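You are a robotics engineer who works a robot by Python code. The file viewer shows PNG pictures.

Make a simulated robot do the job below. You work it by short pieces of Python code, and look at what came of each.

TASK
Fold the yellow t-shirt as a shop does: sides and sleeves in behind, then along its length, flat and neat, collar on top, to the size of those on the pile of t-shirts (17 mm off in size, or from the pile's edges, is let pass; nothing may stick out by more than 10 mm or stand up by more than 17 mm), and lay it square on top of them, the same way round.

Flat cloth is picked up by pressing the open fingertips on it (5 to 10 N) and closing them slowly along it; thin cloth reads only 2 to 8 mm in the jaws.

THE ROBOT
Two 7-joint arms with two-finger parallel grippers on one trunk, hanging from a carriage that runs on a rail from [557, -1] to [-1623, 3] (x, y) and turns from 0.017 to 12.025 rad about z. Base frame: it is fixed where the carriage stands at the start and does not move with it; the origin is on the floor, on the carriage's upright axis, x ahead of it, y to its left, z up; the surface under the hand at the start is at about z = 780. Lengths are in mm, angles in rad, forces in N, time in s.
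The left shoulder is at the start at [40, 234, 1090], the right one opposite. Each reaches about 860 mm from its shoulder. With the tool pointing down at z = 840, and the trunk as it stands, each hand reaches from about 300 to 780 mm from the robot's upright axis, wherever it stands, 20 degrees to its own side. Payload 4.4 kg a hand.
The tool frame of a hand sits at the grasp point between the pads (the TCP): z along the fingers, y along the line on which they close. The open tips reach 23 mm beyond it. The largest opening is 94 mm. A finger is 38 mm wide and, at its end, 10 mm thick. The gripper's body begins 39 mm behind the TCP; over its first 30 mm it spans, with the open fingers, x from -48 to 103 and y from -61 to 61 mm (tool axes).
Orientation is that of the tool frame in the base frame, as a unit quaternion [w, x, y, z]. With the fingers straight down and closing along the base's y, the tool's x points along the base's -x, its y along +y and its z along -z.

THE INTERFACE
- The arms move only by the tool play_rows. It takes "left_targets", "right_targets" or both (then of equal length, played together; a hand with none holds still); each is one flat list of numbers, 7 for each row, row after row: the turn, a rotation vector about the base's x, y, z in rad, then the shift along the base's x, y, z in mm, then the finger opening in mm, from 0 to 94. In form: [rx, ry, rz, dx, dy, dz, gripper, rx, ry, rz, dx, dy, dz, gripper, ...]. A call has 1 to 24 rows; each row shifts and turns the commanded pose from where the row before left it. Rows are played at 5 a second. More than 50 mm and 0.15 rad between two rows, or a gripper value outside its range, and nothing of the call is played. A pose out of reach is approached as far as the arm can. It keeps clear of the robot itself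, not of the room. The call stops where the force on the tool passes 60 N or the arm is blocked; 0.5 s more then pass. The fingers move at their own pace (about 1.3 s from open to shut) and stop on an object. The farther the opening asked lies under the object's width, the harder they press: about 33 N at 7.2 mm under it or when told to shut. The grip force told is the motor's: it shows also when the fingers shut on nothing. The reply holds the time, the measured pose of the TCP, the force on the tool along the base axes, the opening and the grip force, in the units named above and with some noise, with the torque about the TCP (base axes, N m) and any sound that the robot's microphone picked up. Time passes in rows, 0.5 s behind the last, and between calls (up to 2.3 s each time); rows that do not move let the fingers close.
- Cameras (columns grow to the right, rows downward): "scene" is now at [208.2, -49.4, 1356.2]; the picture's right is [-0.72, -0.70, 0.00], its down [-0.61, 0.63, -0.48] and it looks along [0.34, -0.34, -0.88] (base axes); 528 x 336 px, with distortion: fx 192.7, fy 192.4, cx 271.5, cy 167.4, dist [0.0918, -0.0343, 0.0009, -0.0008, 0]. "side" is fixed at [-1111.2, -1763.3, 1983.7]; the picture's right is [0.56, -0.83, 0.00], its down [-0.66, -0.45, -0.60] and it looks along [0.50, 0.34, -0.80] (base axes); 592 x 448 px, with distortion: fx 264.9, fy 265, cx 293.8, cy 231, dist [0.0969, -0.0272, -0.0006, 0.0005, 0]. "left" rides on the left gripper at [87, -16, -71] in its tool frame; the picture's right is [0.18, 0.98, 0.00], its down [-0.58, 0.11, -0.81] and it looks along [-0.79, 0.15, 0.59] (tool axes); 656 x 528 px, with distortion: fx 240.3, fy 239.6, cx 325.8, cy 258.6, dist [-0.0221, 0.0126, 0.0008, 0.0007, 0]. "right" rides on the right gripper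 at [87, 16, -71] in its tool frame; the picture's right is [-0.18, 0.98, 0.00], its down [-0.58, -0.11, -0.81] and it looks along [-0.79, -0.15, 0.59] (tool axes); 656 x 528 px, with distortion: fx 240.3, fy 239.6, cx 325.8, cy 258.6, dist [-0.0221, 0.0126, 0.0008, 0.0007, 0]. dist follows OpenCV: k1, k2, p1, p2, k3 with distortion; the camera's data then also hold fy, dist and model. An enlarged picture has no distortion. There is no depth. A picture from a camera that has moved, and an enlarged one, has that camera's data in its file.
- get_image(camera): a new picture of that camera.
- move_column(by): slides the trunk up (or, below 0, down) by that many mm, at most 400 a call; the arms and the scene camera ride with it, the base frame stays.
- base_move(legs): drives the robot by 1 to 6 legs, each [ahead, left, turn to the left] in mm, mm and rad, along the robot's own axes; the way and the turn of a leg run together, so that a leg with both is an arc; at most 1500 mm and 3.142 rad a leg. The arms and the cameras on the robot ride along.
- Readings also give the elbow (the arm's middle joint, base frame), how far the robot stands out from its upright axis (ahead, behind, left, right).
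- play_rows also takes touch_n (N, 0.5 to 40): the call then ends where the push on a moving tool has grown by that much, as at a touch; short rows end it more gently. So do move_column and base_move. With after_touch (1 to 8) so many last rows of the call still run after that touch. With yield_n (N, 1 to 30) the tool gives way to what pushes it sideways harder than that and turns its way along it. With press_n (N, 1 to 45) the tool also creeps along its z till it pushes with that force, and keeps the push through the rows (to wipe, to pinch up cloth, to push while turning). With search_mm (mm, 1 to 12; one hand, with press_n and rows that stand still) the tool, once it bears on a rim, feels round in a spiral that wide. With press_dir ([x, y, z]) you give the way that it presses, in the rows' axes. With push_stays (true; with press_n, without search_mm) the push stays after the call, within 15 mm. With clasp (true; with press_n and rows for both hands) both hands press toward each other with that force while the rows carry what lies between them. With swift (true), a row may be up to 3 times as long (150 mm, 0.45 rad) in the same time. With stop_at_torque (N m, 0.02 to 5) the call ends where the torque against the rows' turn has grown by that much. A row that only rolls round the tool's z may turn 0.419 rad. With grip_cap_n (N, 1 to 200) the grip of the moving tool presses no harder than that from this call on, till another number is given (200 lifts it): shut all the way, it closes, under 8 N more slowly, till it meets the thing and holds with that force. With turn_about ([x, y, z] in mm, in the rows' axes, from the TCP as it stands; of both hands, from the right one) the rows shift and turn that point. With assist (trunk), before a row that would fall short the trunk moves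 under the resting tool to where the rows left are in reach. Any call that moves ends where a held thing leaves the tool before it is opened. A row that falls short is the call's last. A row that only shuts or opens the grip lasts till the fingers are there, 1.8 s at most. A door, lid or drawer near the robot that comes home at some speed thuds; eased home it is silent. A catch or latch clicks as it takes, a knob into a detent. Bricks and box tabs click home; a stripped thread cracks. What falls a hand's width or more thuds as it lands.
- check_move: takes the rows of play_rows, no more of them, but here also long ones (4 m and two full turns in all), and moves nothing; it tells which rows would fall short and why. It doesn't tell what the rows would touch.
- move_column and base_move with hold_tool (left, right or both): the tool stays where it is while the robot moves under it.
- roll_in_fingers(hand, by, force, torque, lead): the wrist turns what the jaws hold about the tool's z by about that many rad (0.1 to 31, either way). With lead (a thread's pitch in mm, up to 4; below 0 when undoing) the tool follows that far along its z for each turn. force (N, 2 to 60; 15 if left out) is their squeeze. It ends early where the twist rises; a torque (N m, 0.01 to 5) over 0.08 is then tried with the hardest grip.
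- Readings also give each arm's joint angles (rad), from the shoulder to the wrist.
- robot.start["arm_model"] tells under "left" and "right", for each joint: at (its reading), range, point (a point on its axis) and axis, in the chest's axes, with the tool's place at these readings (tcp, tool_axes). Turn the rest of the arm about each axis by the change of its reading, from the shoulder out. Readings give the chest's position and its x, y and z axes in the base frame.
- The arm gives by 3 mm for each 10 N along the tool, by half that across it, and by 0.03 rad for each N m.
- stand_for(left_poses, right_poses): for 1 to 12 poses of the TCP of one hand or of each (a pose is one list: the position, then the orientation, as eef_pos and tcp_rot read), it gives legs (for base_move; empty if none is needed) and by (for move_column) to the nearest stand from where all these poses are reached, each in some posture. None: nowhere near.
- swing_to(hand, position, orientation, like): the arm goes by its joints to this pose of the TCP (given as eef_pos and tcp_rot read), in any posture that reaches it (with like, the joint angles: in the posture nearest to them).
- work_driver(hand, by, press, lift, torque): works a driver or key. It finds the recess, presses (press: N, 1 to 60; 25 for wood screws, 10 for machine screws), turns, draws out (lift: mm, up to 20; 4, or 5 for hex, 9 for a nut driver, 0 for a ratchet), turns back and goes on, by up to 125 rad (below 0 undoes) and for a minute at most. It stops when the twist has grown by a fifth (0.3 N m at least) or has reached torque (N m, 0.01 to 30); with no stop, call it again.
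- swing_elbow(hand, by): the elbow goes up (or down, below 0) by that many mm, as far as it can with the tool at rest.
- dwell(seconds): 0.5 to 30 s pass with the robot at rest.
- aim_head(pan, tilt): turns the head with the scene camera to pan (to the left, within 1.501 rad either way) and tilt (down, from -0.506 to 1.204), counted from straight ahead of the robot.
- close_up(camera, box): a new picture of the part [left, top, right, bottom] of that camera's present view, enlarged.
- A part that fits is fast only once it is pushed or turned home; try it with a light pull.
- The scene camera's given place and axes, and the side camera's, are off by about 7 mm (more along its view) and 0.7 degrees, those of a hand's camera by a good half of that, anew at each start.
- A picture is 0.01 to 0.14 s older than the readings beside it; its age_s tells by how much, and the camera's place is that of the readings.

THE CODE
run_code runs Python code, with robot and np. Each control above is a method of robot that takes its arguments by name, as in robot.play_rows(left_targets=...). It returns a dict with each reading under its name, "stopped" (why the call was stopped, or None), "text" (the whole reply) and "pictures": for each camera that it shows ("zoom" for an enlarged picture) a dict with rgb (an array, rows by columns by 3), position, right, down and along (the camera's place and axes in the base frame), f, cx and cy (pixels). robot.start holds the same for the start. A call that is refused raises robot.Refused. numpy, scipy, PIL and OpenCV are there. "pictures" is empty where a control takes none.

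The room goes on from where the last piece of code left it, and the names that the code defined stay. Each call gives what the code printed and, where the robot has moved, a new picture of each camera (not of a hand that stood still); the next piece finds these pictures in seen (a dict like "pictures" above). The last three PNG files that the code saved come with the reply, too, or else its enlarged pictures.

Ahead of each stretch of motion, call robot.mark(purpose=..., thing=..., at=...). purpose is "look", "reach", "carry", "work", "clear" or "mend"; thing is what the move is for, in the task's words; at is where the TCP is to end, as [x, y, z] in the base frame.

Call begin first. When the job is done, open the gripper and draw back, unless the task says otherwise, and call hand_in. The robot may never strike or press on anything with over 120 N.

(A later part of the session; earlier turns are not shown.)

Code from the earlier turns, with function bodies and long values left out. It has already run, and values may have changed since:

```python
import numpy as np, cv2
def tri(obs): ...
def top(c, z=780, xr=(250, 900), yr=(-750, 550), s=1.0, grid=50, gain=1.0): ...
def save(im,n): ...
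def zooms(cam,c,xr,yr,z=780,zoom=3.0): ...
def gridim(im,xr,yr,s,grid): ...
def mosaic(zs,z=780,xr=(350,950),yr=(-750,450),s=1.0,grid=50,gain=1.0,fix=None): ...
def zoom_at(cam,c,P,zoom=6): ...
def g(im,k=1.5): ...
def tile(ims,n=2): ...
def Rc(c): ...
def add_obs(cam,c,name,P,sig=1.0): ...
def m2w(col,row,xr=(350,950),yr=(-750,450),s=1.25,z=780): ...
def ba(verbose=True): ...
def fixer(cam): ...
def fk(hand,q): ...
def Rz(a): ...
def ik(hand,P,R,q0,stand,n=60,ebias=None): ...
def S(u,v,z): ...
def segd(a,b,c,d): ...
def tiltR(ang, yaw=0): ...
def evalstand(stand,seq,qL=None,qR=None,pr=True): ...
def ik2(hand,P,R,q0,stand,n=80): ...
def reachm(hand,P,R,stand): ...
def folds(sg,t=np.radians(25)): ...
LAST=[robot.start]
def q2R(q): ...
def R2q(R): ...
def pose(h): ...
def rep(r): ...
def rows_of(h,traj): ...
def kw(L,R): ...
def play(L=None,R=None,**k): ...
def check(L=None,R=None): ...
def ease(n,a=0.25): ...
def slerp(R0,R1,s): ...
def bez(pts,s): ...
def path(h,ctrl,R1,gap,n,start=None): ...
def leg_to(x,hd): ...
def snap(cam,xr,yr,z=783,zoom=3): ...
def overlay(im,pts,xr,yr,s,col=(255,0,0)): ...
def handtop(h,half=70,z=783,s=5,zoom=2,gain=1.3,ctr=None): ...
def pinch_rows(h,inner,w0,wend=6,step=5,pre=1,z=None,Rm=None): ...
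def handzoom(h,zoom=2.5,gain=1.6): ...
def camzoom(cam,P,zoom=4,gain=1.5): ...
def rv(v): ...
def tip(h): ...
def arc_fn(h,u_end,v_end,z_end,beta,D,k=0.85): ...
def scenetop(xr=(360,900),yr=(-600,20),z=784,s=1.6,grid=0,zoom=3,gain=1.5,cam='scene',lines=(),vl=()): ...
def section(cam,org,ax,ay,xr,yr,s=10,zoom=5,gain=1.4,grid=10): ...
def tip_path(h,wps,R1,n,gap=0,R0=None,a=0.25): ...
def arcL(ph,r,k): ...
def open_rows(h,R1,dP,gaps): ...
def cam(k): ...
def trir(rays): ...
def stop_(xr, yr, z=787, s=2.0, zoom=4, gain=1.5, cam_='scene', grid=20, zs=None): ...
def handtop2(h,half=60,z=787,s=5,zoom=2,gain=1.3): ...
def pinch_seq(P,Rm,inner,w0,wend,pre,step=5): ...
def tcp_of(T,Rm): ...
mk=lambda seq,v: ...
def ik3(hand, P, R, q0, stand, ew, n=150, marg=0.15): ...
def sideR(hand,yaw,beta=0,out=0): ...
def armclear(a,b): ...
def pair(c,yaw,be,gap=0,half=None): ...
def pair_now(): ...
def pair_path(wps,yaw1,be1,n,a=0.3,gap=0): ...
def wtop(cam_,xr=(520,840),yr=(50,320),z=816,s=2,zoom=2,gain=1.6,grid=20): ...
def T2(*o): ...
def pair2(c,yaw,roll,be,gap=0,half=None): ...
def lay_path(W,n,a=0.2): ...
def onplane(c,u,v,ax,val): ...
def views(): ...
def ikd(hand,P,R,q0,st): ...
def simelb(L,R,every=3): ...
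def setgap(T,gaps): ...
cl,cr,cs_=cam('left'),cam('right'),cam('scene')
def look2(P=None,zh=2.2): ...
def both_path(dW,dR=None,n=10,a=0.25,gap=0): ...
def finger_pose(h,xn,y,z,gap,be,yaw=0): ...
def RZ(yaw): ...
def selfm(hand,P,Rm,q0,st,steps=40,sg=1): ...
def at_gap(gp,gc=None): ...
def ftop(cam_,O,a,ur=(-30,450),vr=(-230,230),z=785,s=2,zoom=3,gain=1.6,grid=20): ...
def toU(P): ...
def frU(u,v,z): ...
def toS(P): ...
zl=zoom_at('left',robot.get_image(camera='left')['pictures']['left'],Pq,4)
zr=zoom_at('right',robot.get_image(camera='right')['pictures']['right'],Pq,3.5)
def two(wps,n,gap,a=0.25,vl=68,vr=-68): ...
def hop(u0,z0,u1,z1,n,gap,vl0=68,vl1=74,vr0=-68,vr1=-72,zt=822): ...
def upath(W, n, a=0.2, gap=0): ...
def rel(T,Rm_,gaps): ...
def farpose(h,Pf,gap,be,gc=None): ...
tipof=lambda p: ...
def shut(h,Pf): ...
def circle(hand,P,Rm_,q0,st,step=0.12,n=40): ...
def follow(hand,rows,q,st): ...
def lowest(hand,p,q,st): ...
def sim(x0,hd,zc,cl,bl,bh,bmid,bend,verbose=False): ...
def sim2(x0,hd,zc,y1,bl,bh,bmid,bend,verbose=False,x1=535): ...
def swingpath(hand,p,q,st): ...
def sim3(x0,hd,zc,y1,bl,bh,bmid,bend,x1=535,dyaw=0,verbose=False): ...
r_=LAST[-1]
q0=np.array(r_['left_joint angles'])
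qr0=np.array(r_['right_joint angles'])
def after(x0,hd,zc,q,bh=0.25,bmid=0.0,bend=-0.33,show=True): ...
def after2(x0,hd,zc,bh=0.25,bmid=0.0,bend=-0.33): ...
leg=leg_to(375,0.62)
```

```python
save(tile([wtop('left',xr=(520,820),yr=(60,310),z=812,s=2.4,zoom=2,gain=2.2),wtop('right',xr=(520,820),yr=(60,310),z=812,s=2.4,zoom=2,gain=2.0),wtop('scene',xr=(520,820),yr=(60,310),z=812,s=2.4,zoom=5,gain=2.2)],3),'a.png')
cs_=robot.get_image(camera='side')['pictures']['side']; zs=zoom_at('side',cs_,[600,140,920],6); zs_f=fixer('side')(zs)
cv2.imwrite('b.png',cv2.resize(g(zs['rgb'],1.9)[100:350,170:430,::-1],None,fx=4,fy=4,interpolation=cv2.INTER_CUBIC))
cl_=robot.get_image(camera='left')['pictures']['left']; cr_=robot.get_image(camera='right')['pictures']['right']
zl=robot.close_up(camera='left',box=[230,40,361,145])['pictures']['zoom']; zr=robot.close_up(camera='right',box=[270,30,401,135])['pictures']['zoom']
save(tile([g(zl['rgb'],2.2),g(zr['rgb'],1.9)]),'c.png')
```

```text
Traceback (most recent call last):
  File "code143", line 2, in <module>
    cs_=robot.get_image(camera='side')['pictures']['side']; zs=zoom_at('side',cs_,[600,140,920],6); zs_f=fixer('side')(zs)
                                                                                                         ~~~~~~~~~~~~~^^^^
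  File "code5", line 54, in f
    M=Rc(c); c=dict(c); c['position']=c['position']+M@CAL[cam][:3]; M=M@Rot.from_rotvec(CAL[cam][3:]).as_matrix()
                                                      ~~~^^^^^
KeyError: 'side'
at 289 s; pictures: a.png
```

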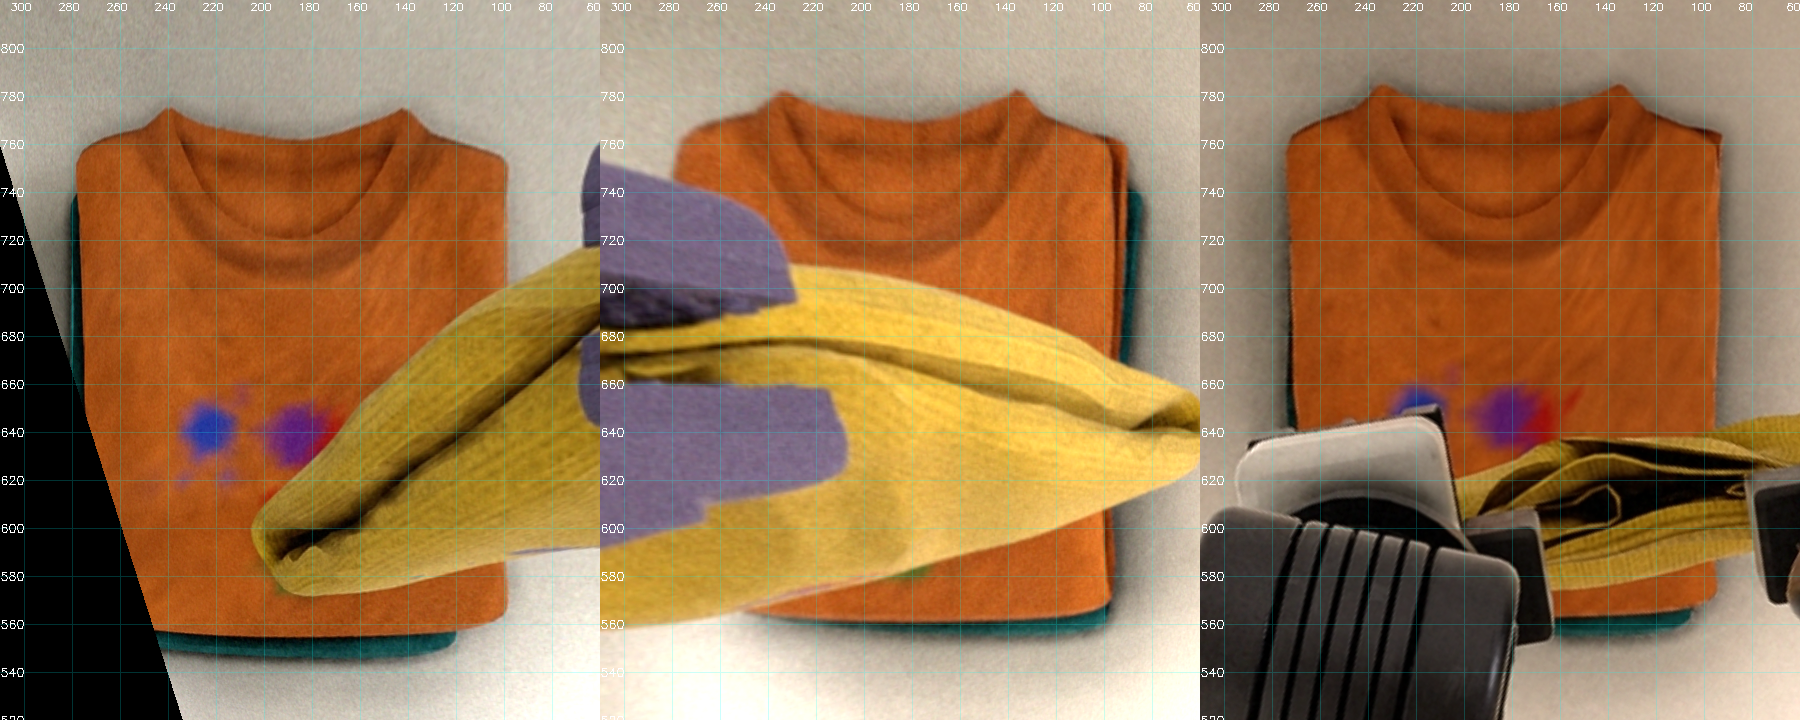

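```python
c,yw,be,hf=pair_now(); YP=184.5
L1,R1=lay_path([[*c,yw,0,be],[535,165,1025,0.06,0,0.23],[514,182,990,0.01,0,0.2],[513,YP,965,0,0,0.2]],12)
check(L1,R1); simelb(L1,R1,3)
L2,R2=lay_path([[513,YP,965,0,0,0.2],[560,YP,966,0,0,0.14],[610,YP,957,0,0,0.06],[655,YP,932,0,0,-0.04],[692,YP,892,0,0,-0.17],[712,YP,856,0,0,-0.28]],22)
simelb(L1+L2,R1+R2,4)
```

```text
left_targets 12 max step 13.9 0.023
right_targets 12 max step 15.5 0.023
every row is in reach
2 0 0 [ 207.  286. 1112.] [ 781. -137. 1188.] [-0.1   0.32 -0.73  2.3   0.09 -1.77 -1.24] [ 0.66  0.38 -1.78  2.3   0.41 -1.93  0.79]
5 0 0 [ 178.  308. 1124.] [ 751. -115. 1168.] [-0.14  0.41 -0.69  2.3   0.16 -1.69 -1.29] [ 0.6   0.28 -1.78  2.2   0.39 -1.94  0.85]
8 0 0 [ 158.  322. 1134.] [ 727. -107. 1155.] [-0.17  0.47 -0.68  2.23  0.21 -1.59 -1.34] [ 0.55  0.23 -1.78  2.07  0.37 -1.86  0.88]
11 0 0 [ 155.  322. 1134.] [ 721. -109. 1151.] [-0.18  0.48 -0.68  2.16  0.2  -1.5  -1.36] [ 0.53  0.22 -1.8   1.99  0.34 -1.8   0.87]
3 0 0 [ 196.  294. 1116.] [ 770. -128. 1180.] [-0.12  0.35 -0.72  2.3   0.12 -1.75 -1.26] [ 0.64  0.34 -1.78  2.27  0.4  -1.94  0.82]
7 0 0 [ 163.  319. 1131.] [ 733. -107. 1158.] [-0.16  0.46 -0.68  2.26  0.2  -1.63 -1.33] [ 0.57  0.24 -1.78  2.11  0.38 -1.9   0.87]
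11 0 0 [ 155.  322. 1134.] [ 721. -109. 1151.] [-0.18  0.48 -0.68  2.16  0.2  -1.5  -1.36] [ 0.53  0.22 -1.8   1.99  0.34 -1.8   0.87]
15 0 0 [ 190.  318. 1123.] [ 744. -122. 1162.] [-0.1   0.41 -0.7   2.09  0.22 -1.58 -1.37] [ 0.57  0.29 -1.76  2.01  0.4  -1.73  0.83]
19 0 0 [ 258.  312. 1112.] [ 778. -149. 1184.] [ 0.05  0.29 -0.72  1.93  0.24 -1.68 -1.39] [ 0.63  0.4  -1.69  2.    0.51 -1.59  0.71]
23 0 0 [ 322.  303. 1113.] [ 799. -172. 1202.] [ 0.18  0.17 -0.74  1.69  0.25 -1.71 -1.42] [ 0.66  0.49 -1.64  1.9   0.65 -1.4   0.56]
27 0 0 [ 385.  291. 1124.] [ 805. -180. 1208.] [ 0.31  0.06 -0.76  1.36  0.26 -1.68 -1.45] [ 0.67  0.52 -1.6   1.72  0.83 -1.22  0.35]
31 0 0 [ 444.  277. 1146.] [ 800. -174. 1203.] [ 0.43 -0.07 -0.77  0.98  0.27 -1.6  -1.5 ] [ 0.66  0.5  -1.57  1.5   1.02 -1.09  0.11]
33 0 0 [ 459.  272. 1153.] [ 798. -171. 1201.] [ 0.46 -0.1  -0.77  0.88  0.28 -1.57 -1.51] [ 0.66  0.49 -1.57  1.45  1.07 -1.07  0.05]
at 289 s; pictures: scene, side
```

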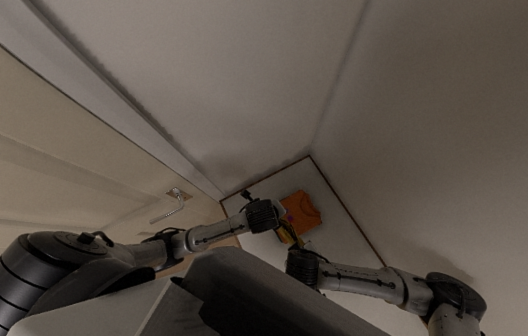

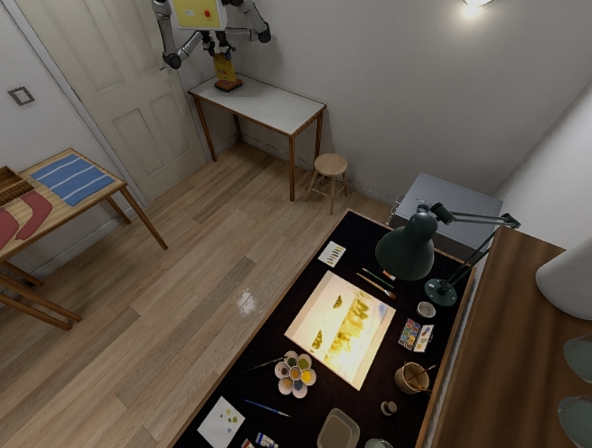

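```python
L1,R1=lay_path([[*c,yw,0,be],[535,165,1022,0.06,0,0.26],[514,182,988,0.01,0,0.24],[513,YP,965,0,0,0.2]],12)
robot.mark(purpose='carry',thing='yellow t-shirt',at=list(L1[-1][0]))
r=play(L1,R1)
a=camzoom('side',[580,183,870],6,1.9)
save(tile([handzoom('left',1.0,2.2),handzoom('right',1.0,1.6),cv2.resize(a[110:350,150:440],None,fx=2.2,fy=2.2,interpolation=cv2.INTER_CUBIC),camzoom('scene',[600,183,850],4,2.0)]),'b.png')
```

```text
t 292.1 stopped None base [373.3, -1.4, 0.606] chest [374.5, -0.1, 1474.6]
  left [508.3 261.5 987.6] S [190.4 453.8 987.6] F [0.1, -0.1, 1.0] gap 7.4 grip 30.3 elb [155.0, 324.0, 1135.0] q [-0.17  0.48 -0.69  2.16  0.2  -1.5  -1.36]
  right [508.3 108.  987.4] S [165.2 302.4 987.4] F [-0.6, -1.2, 1.2] gap 7.9 grip 17.9 elb [721.0, -108.0, 1150.0] q [ 0.53  0.22 -1.8   1.99  0.34 -1.8   0.87]
at 292 s; pictures: scene, right, left, side, b.png
```

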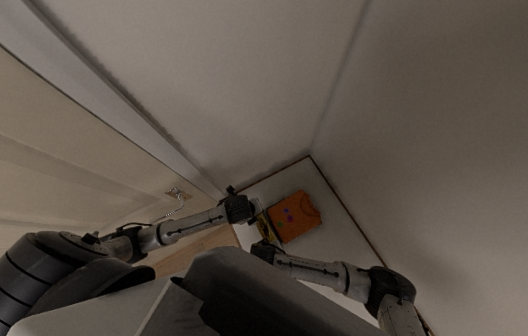

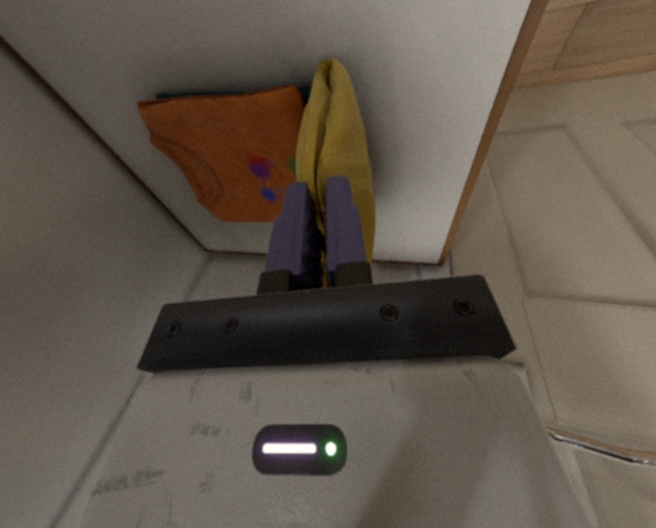

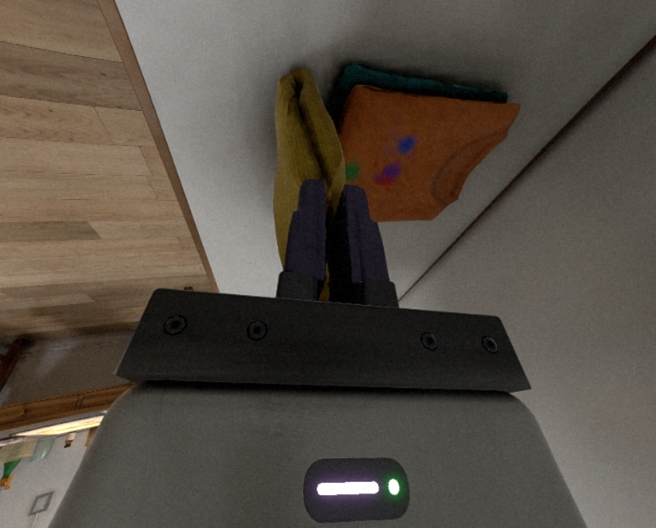

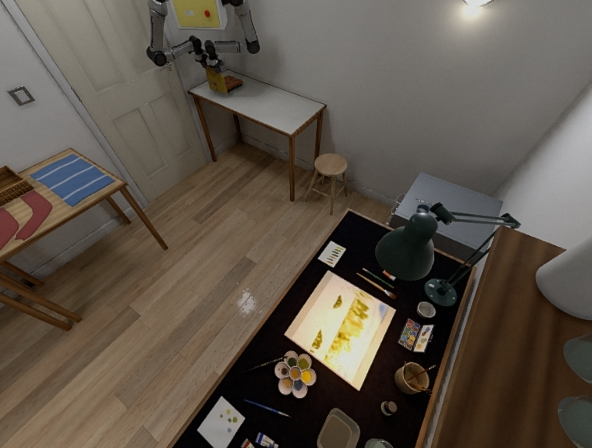

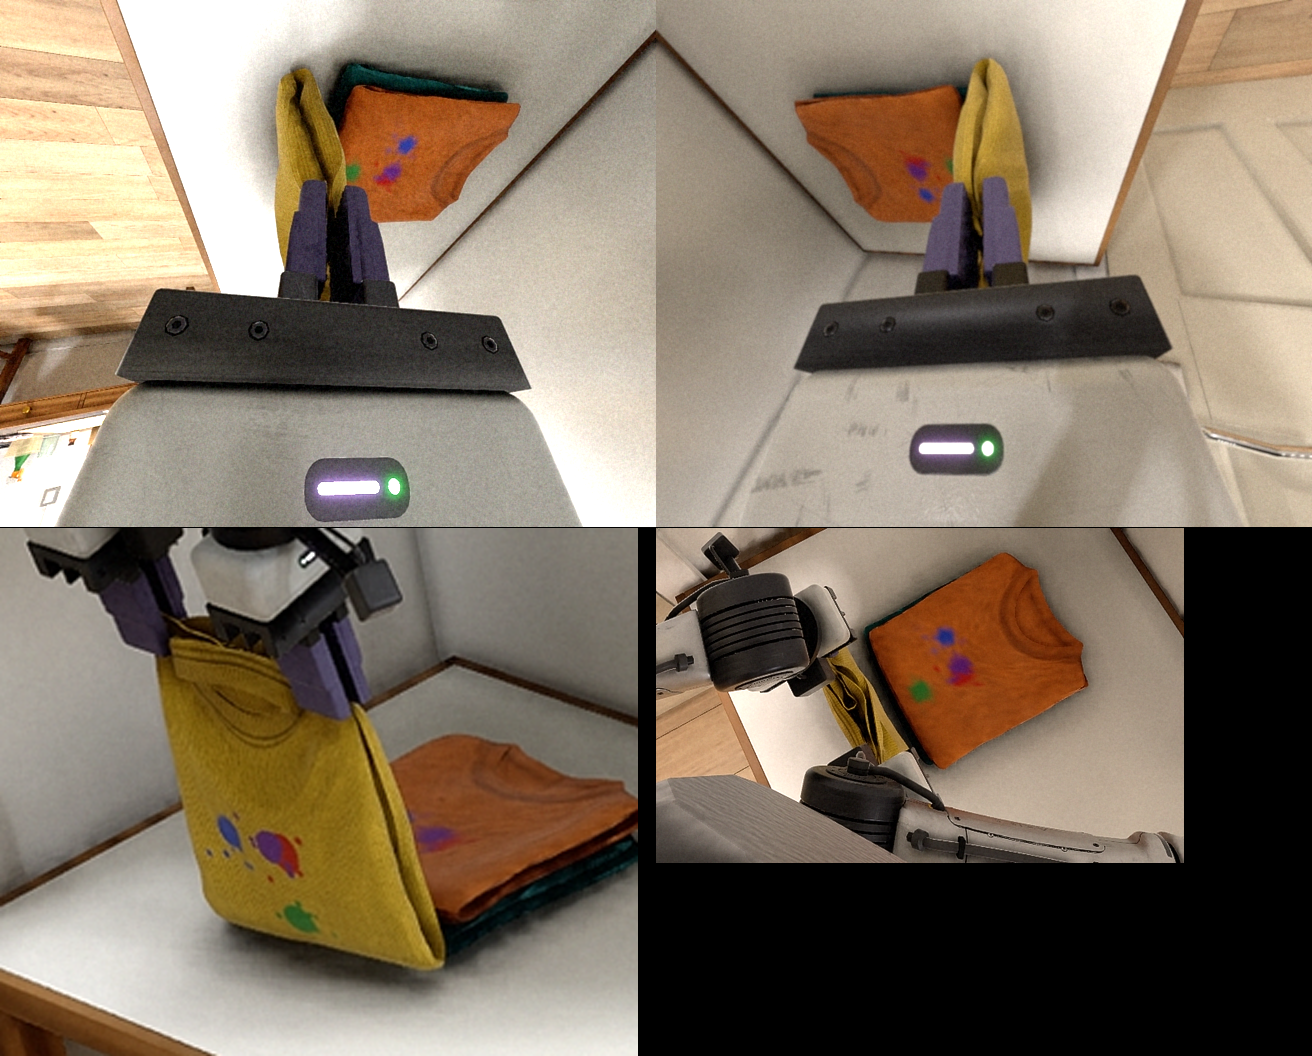

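```python
L2,R2=lay_path([[513,YP,965,0,0,0.2],[560,YP,965,0,0,0.14],[610,YP,956,0,0,0.06],[655,YP,931,0,0,-0.04],[690,YP,893,0,0,-0.17]],18)
check(L2,R2)
robot.mark(purpose='carry',thing='yellow t-shirt',at=list(L2[-1][0]))
r=play(L2,R2)
a=camzoom('side',[640,183,850],6,1.9)
save(tile([handzoom('left',1.0,2.2),handzoom('right',1.0,1.6),cv2.resize(a[110:350,150:440],None,fx=2.2,fy=2.2,interpolation=cv2.INTER_CUBIC),camzoom('scene',[640,183,850],4,2.0)]),'b.png')
save(tile([wtop('left',xr=(520,820),yr=(60,310),z=816,s=2.4,zoom=2,gain=2.2),wtop('right',xr=(520,820),yr=(60,310),z=816,s=2.4,zoom=2,gain=2.0),wtop('scene',xr=(520,820),yr=(60,310),z=816,s=2.4,zoom=5,gain=2.2)],3),'a.png')
```

```text
left_targets 18 max step 14.3 0.033
right_targets 18 max step 14.3 0.033
every row is in reach
t 296.6 stopped None base [373.3, -1.4, 0.606] chest [374.5, 0.0, 1475.1]
  left [693.4 261.6 915.7] S [373.  423.5 915.7] F [-1.4, -1.9, -1.0] gap 7.4 grip 30.7 elb [399.0, 290.0, 1129.0] q [ 0.34  0.03 -0.78  1.27  0.27 -1.67 -1.45]
  right [694.2 107.9 915.5] S [348.6 271.8 915.5] F [-0.8, -1.3, 2.4] gap 7.7 grip 18.6 elb [803.0, -181.0, 1205.0] q [ 0.66  0.52 -1.57  1.66  0.88 -1.18  0.28]
at 297 s; pictures: scene, right, left, side, b.png, a.png
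```

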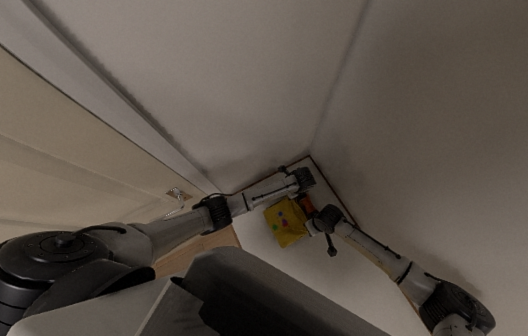

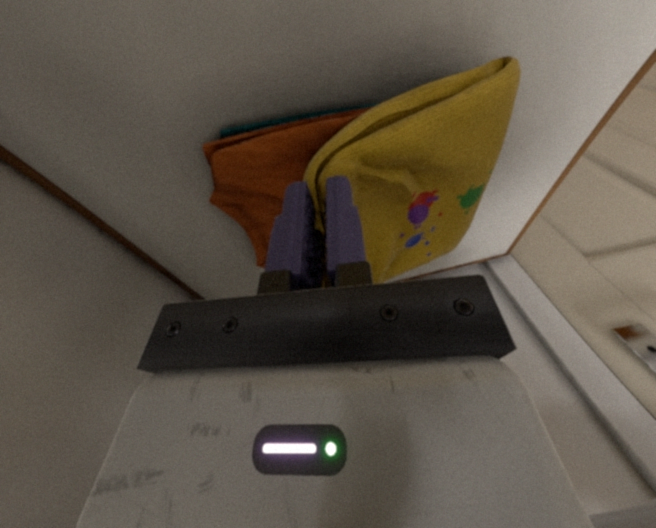

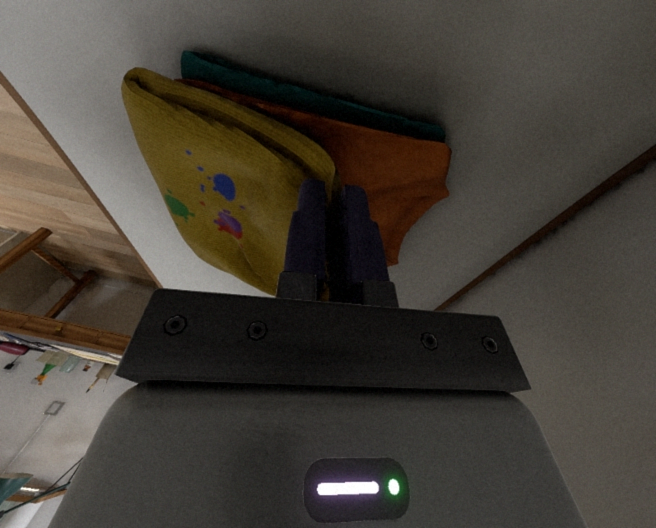

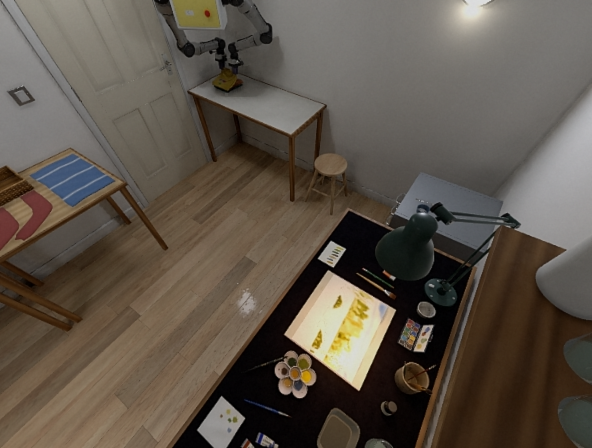

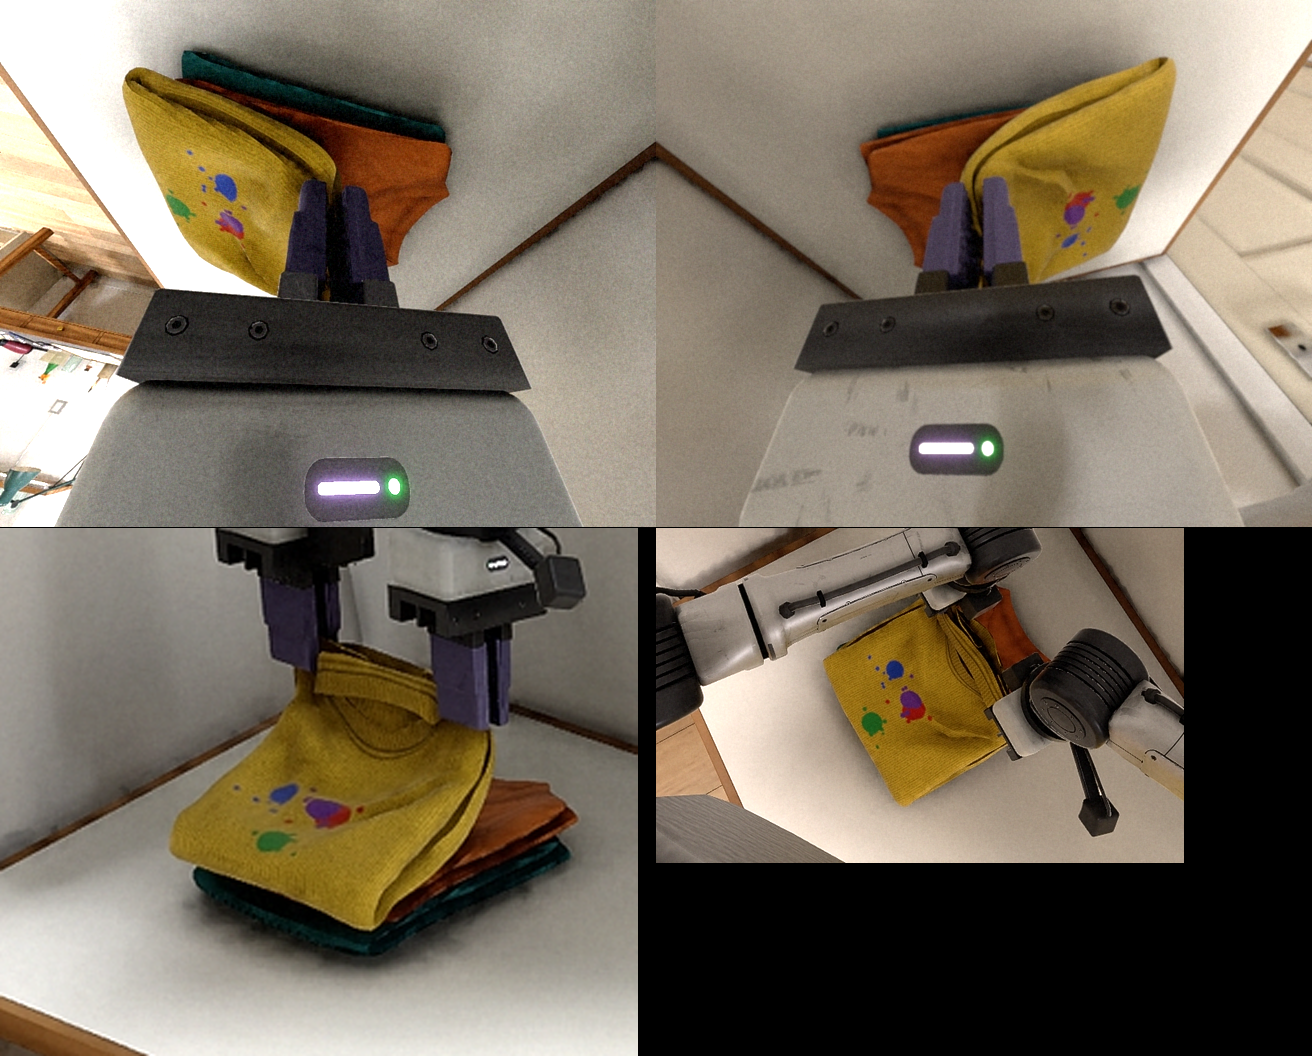

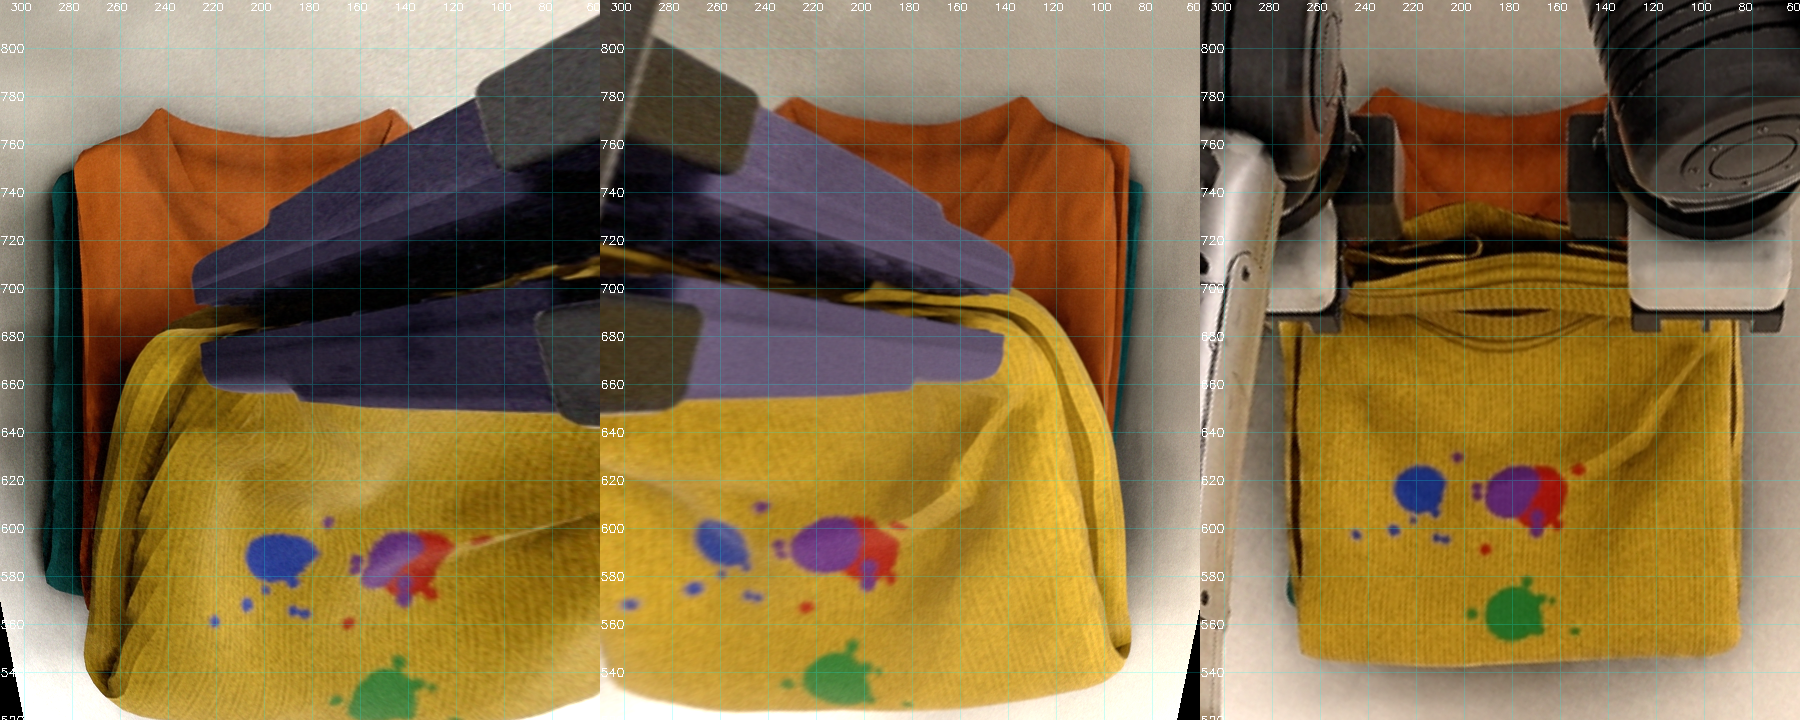

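```python
c,yw,be,hf=pair_now()
L3,R3=lay_path([[*c,yw,0,be],[707,186,868,-0.015,0,-0.25],[717,186.5,848,-0.022,0,-0.31],[720,186.5,836,-0.022,0,-0.33]],10)
check(L3,R3); simelb(L3,R3,5)
robot.mark(purpose='carry',thing='yellow t-shirt',at=list(L3[-1][0]))
r=play(L3,R3)
def pileviews(z=826):
    a=camzoom('side',[670,183,830],6,1.9)
    save(tile([handzoom('left',1.0,2.2),handzoom('right',1.0,1.6),cv2.resize(a[110:350,150:440],None,fx=2.2,fy=2.2,interpolation=cv2.INTER_CUBIC),camzoom('scene',[660,183,830],4.5,2.0)]),'b.png')
    save(tile([wtop('left',xr=(520,820),yr=(60,310),z=z-6,s=2.4,zoom=2,gain=2.2),wtop('right',xr=(520,820),yr=(60,310),z=z-6,s=2.4,zoom=2,gain=2.0),wtop('scene',xr=(520,820),yr=(60,310),z=z,s=2.4,zoom=5,gain=2.2)],3),'a.png')
pileviews()
```

```text
left_targets 10 max step 8.4 0.023
right_targets 10 max step 8.1 0.023
every row is in reach
4 0 0 [ 446.  279. 1147.] [ 798. -176. 1201.] [ 0.44 -0.06 -0.78  0.98  0.29 -1.6  -1.51] [ 0.65  0.5  -1.55  1.51  1.01 -1.1   0.12]
9 0 0 [ 501.  261. 1179.] [ 788. -164. 1192.] [ 0.56 -0.19 -0.78  0.57  0.3  -1.45 -1.57] [ 0.63  0.45 -1.53  1.33  1.15 -1.04 -0.06]
t 299.0 stopped None base [373.3, -1.4, 0.606] chest [374.7, 0.2, 1474.8]
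  left [730.7 263.1 859.1] S [410.  418.9 859.1] F [-1.1, -1.1, 3.5] gap 7.4 grip 30.6 elb [504.0, 260.0, 1182.0] q [ 0.57 -0.2  -0.78  0.55  0.3  -1.45 -1.57]
  right [726.5 110.1 858.8] S [380.8 268.6 858.8] F [0.9, 0.7, 5.8] gap 7.9 grip 18.0 elb [791.0, -162.0, 1194.0] q [ 0.64  0.46 -1.54  1.33  1.15 -1.03 -0.05]
at 299 s; pictures: scene, right, left, side, b.png, a.png
```

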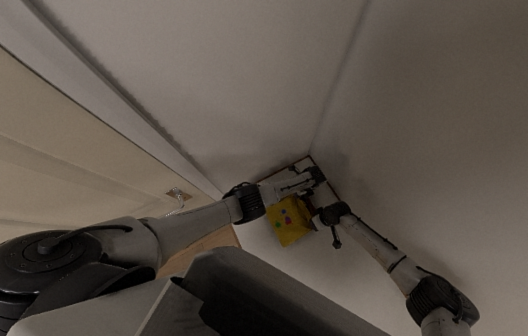

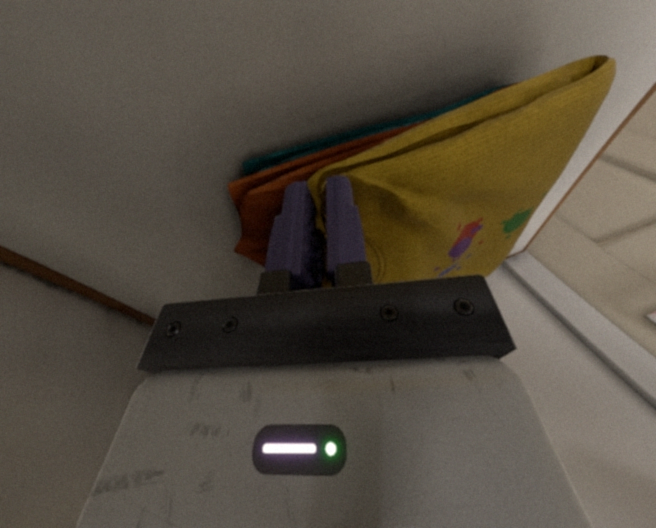

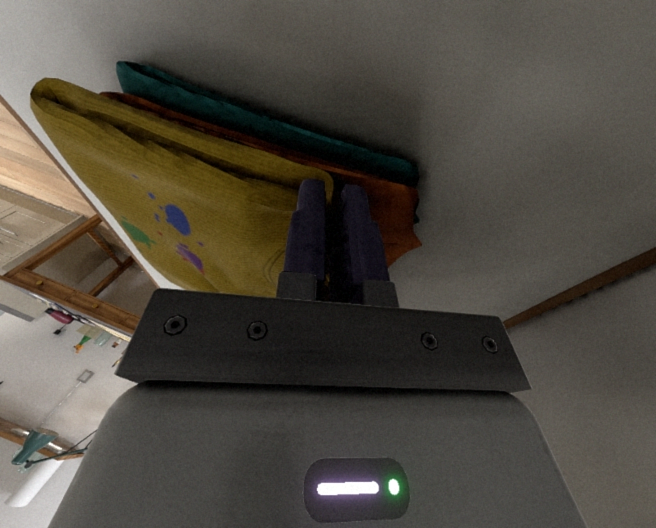

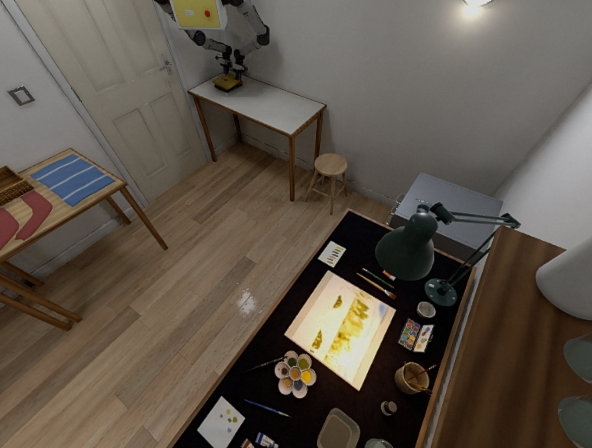

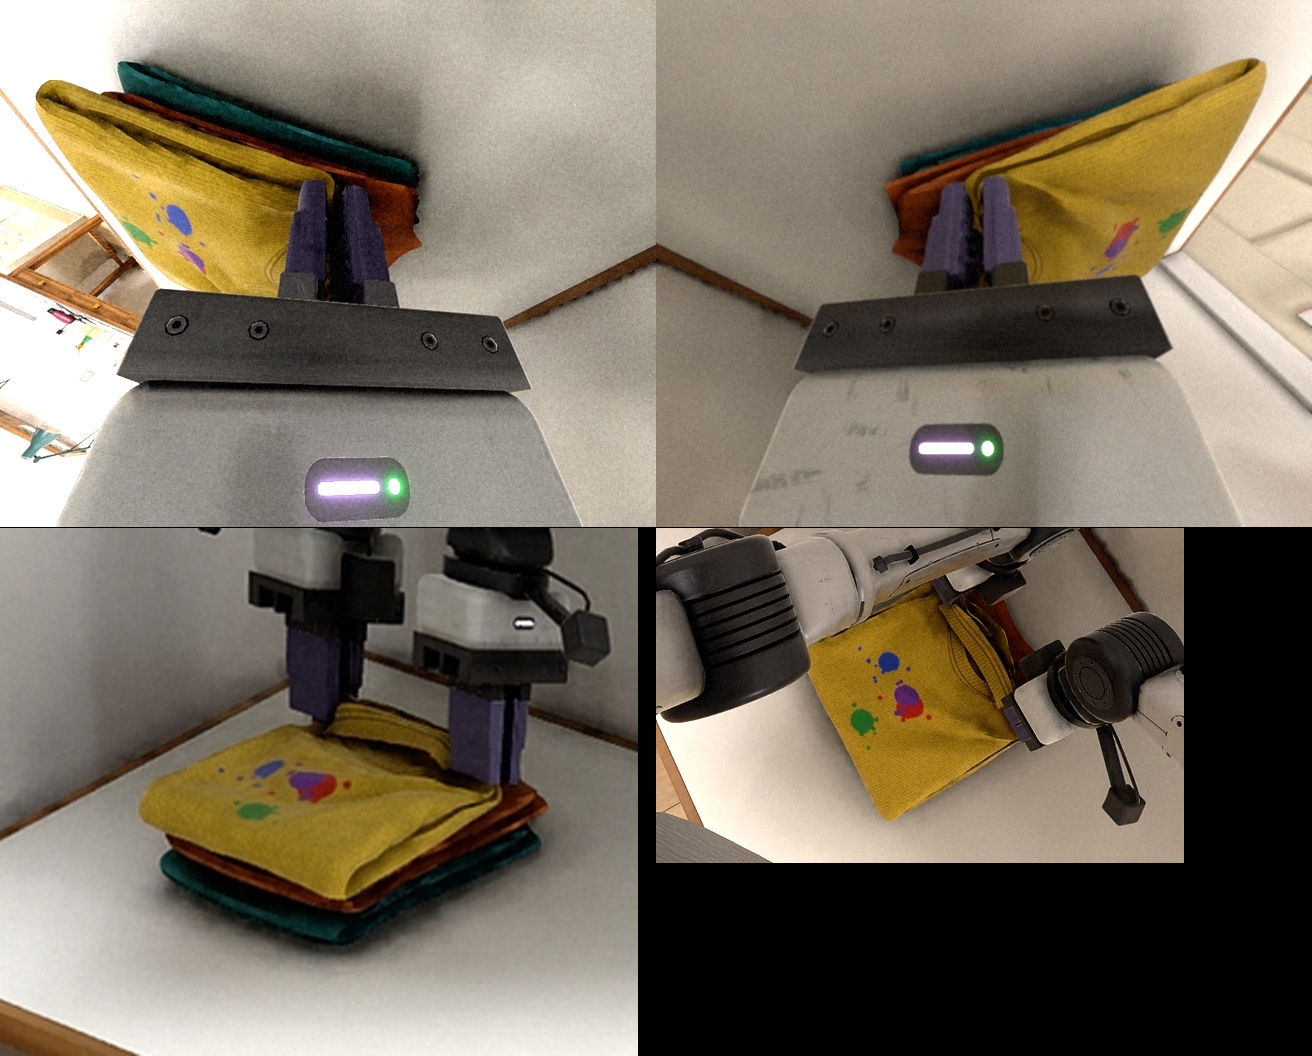

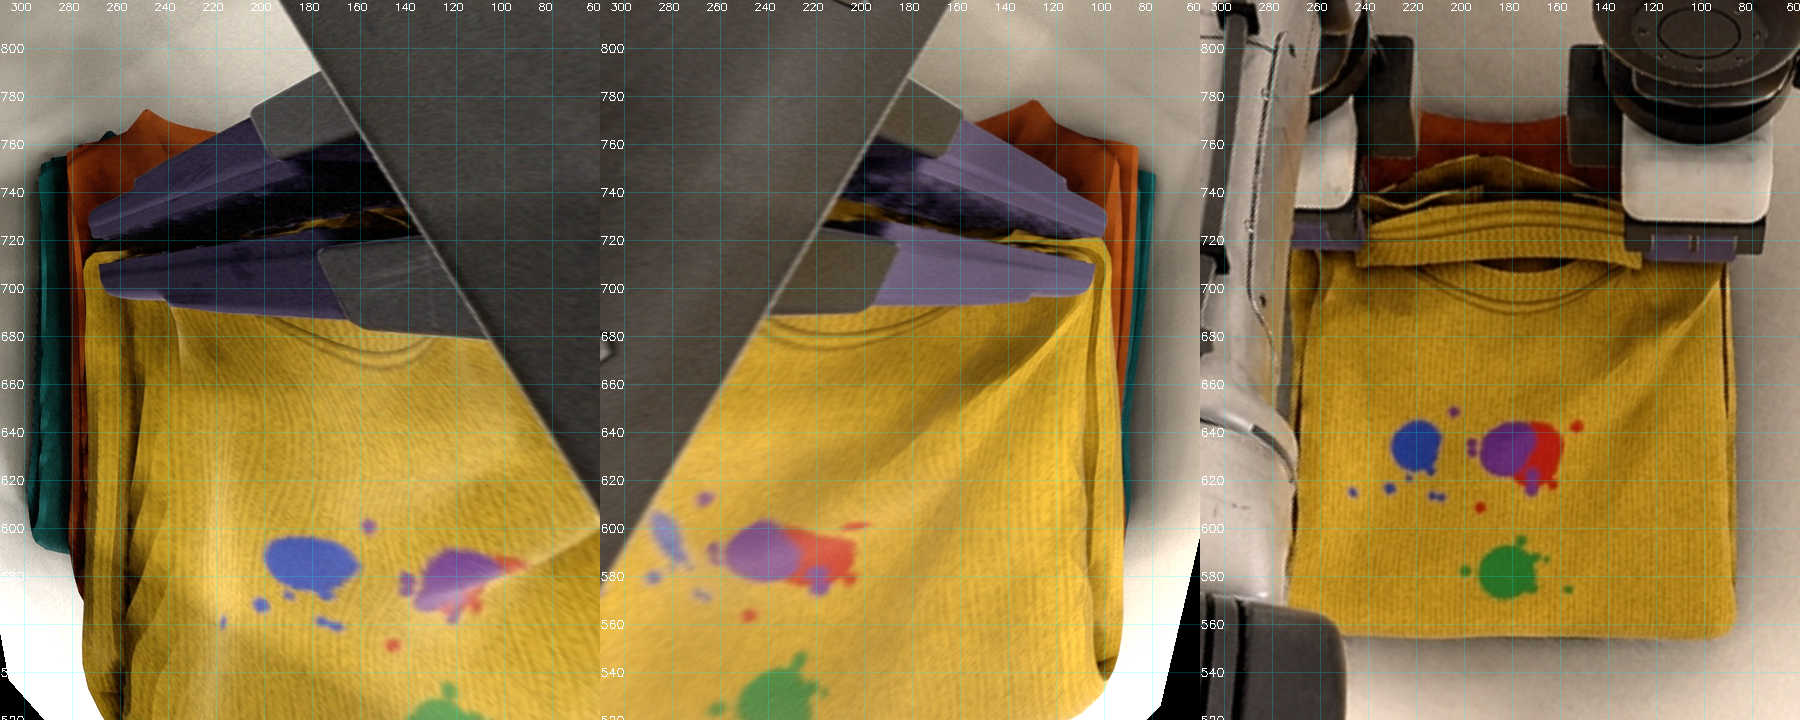

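```python
import inspect
pileviews(830)
print(pose('left'), pose('right'))
```

```text
(array([730.7, 263.1, 859.1]), array([[ 0.02510134,  0.94395915, -0.32910643],
       [ 0.99967588, -0.02510134,  0.00424958],
       [-0.00424958, -0.32910643, -0.94428327]]), 7.4) (array([726.5, 110.1, 858.8]), array([[-0.02116011, -0.9464036 , -0.32229252],
       [-0.99977396,  0.02069802,  0.00486094],
       [ 0.0020704 ,  0.32232253, -0.94662765]]), 7.9)
at 299 s; pictures: b.png, a.png
```

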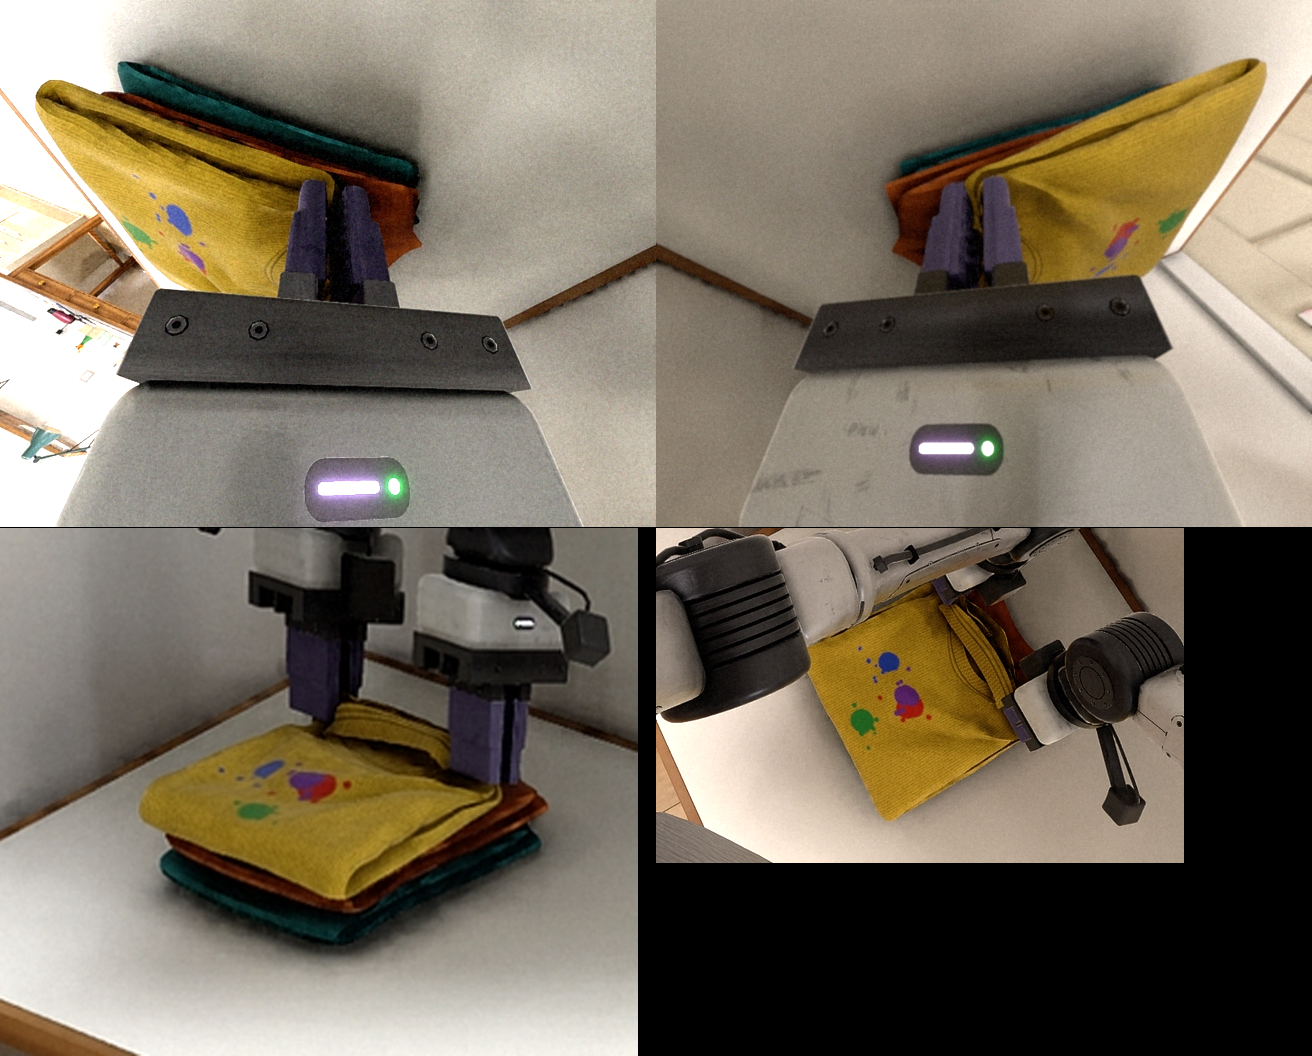

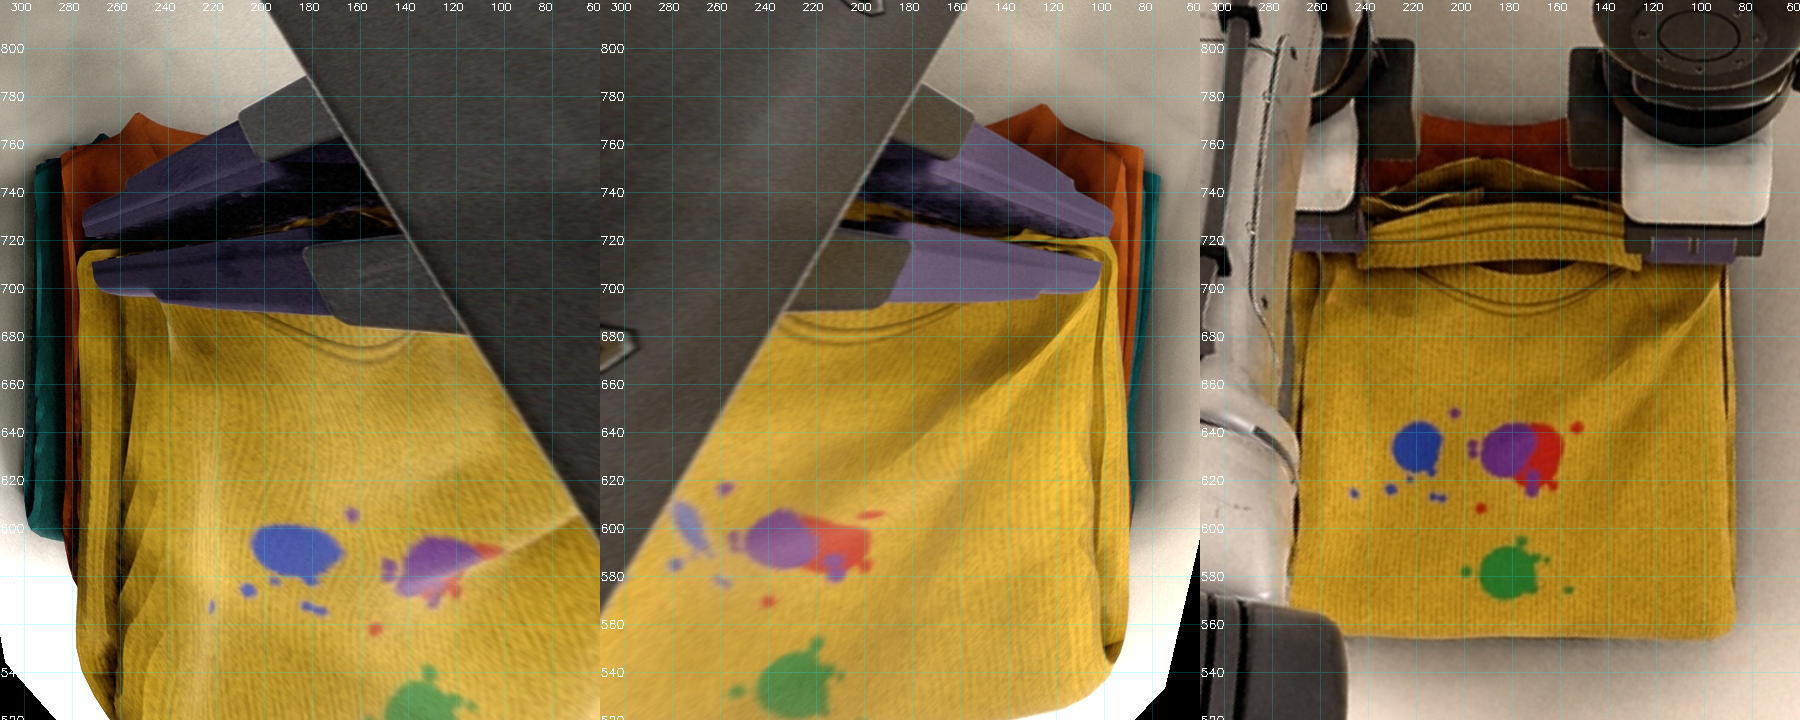

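```python
def near_edge(h):
    p,Rm,gp=pose(h); d=Rm[:,1]*np.sign(Rm[0,1]); return tip(h)-d*gp/2
nl,nr=near_edge('left'),near_edge('right'); print(nl,nr)
L=[];R=[]
sh=np.array([5,0,1.5])
for e in [0.3,0.75,1.0]:
    for T,h in((L,'left'),(R,'right')):
        p,Rm,gp=pose(h); T.append((p+sh*e,Rm,0))
gs=[8,13,20,28,36,43,48,50]; bs=np.interp(ease(8),[0,1],[-0.33,0.0])
for i,(gp,be) in enumerate(zip(gs,bs)):
    for T,h,n0 in((L,'left',nl),(R,'right',nr)):
        p,Rm,_=finger_pose(h,*(n0+sh),gp,be,-0.022); T.append((p,Rm,gs[min(i+1,7)]))
print(check(L,R)); simelb(L,R)
```

```text
[719.6379033  263.29061531 838.59917849] [715.3489777  110.29355885 838.30073814]
left_targets 11 max step 2.9 0.052
right_targets 11 max step 2.9 0.052
every row is in reach
None
2 0 0 [ 512.  258. 1187.] [ 792. -162. 1195.] [ 0.59 -0.21 -0.78  0.52  0.31 -1.44 -1.58] [ 0.64  0.46 -1.54  1.32  1.16 -1.04 -0.06]
5 0 0 [ 483.  267. 1166.] [ 794. -164. 1197.] [ 0.52 -0.15 -0.78  0.71  0.29 -1.41 -1.55] [ 0.65  0.46 -1.57  1.37  1.02 -1.03  0.06]
8 0 0 [ 457.  274. 1151.] [ 795. -163. 1198.] [ 0.46 -0.09 -0.78  0.86  0.27 -1.32 -1.53] [ 0.66  0.46 -1.61  1.42  0.82 -1.06  0.22]
10 0 0 [ 446.  276. 1146.] [ 795. -163. 1198.] [ 0.43 -0.07 -0.78  0.91  0.26 -1.28 -1.52] [ 0.66  0.46 -1.62  1.44  0.74 -1.08  0.28]
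at 299 s; pictures: scene, side
```

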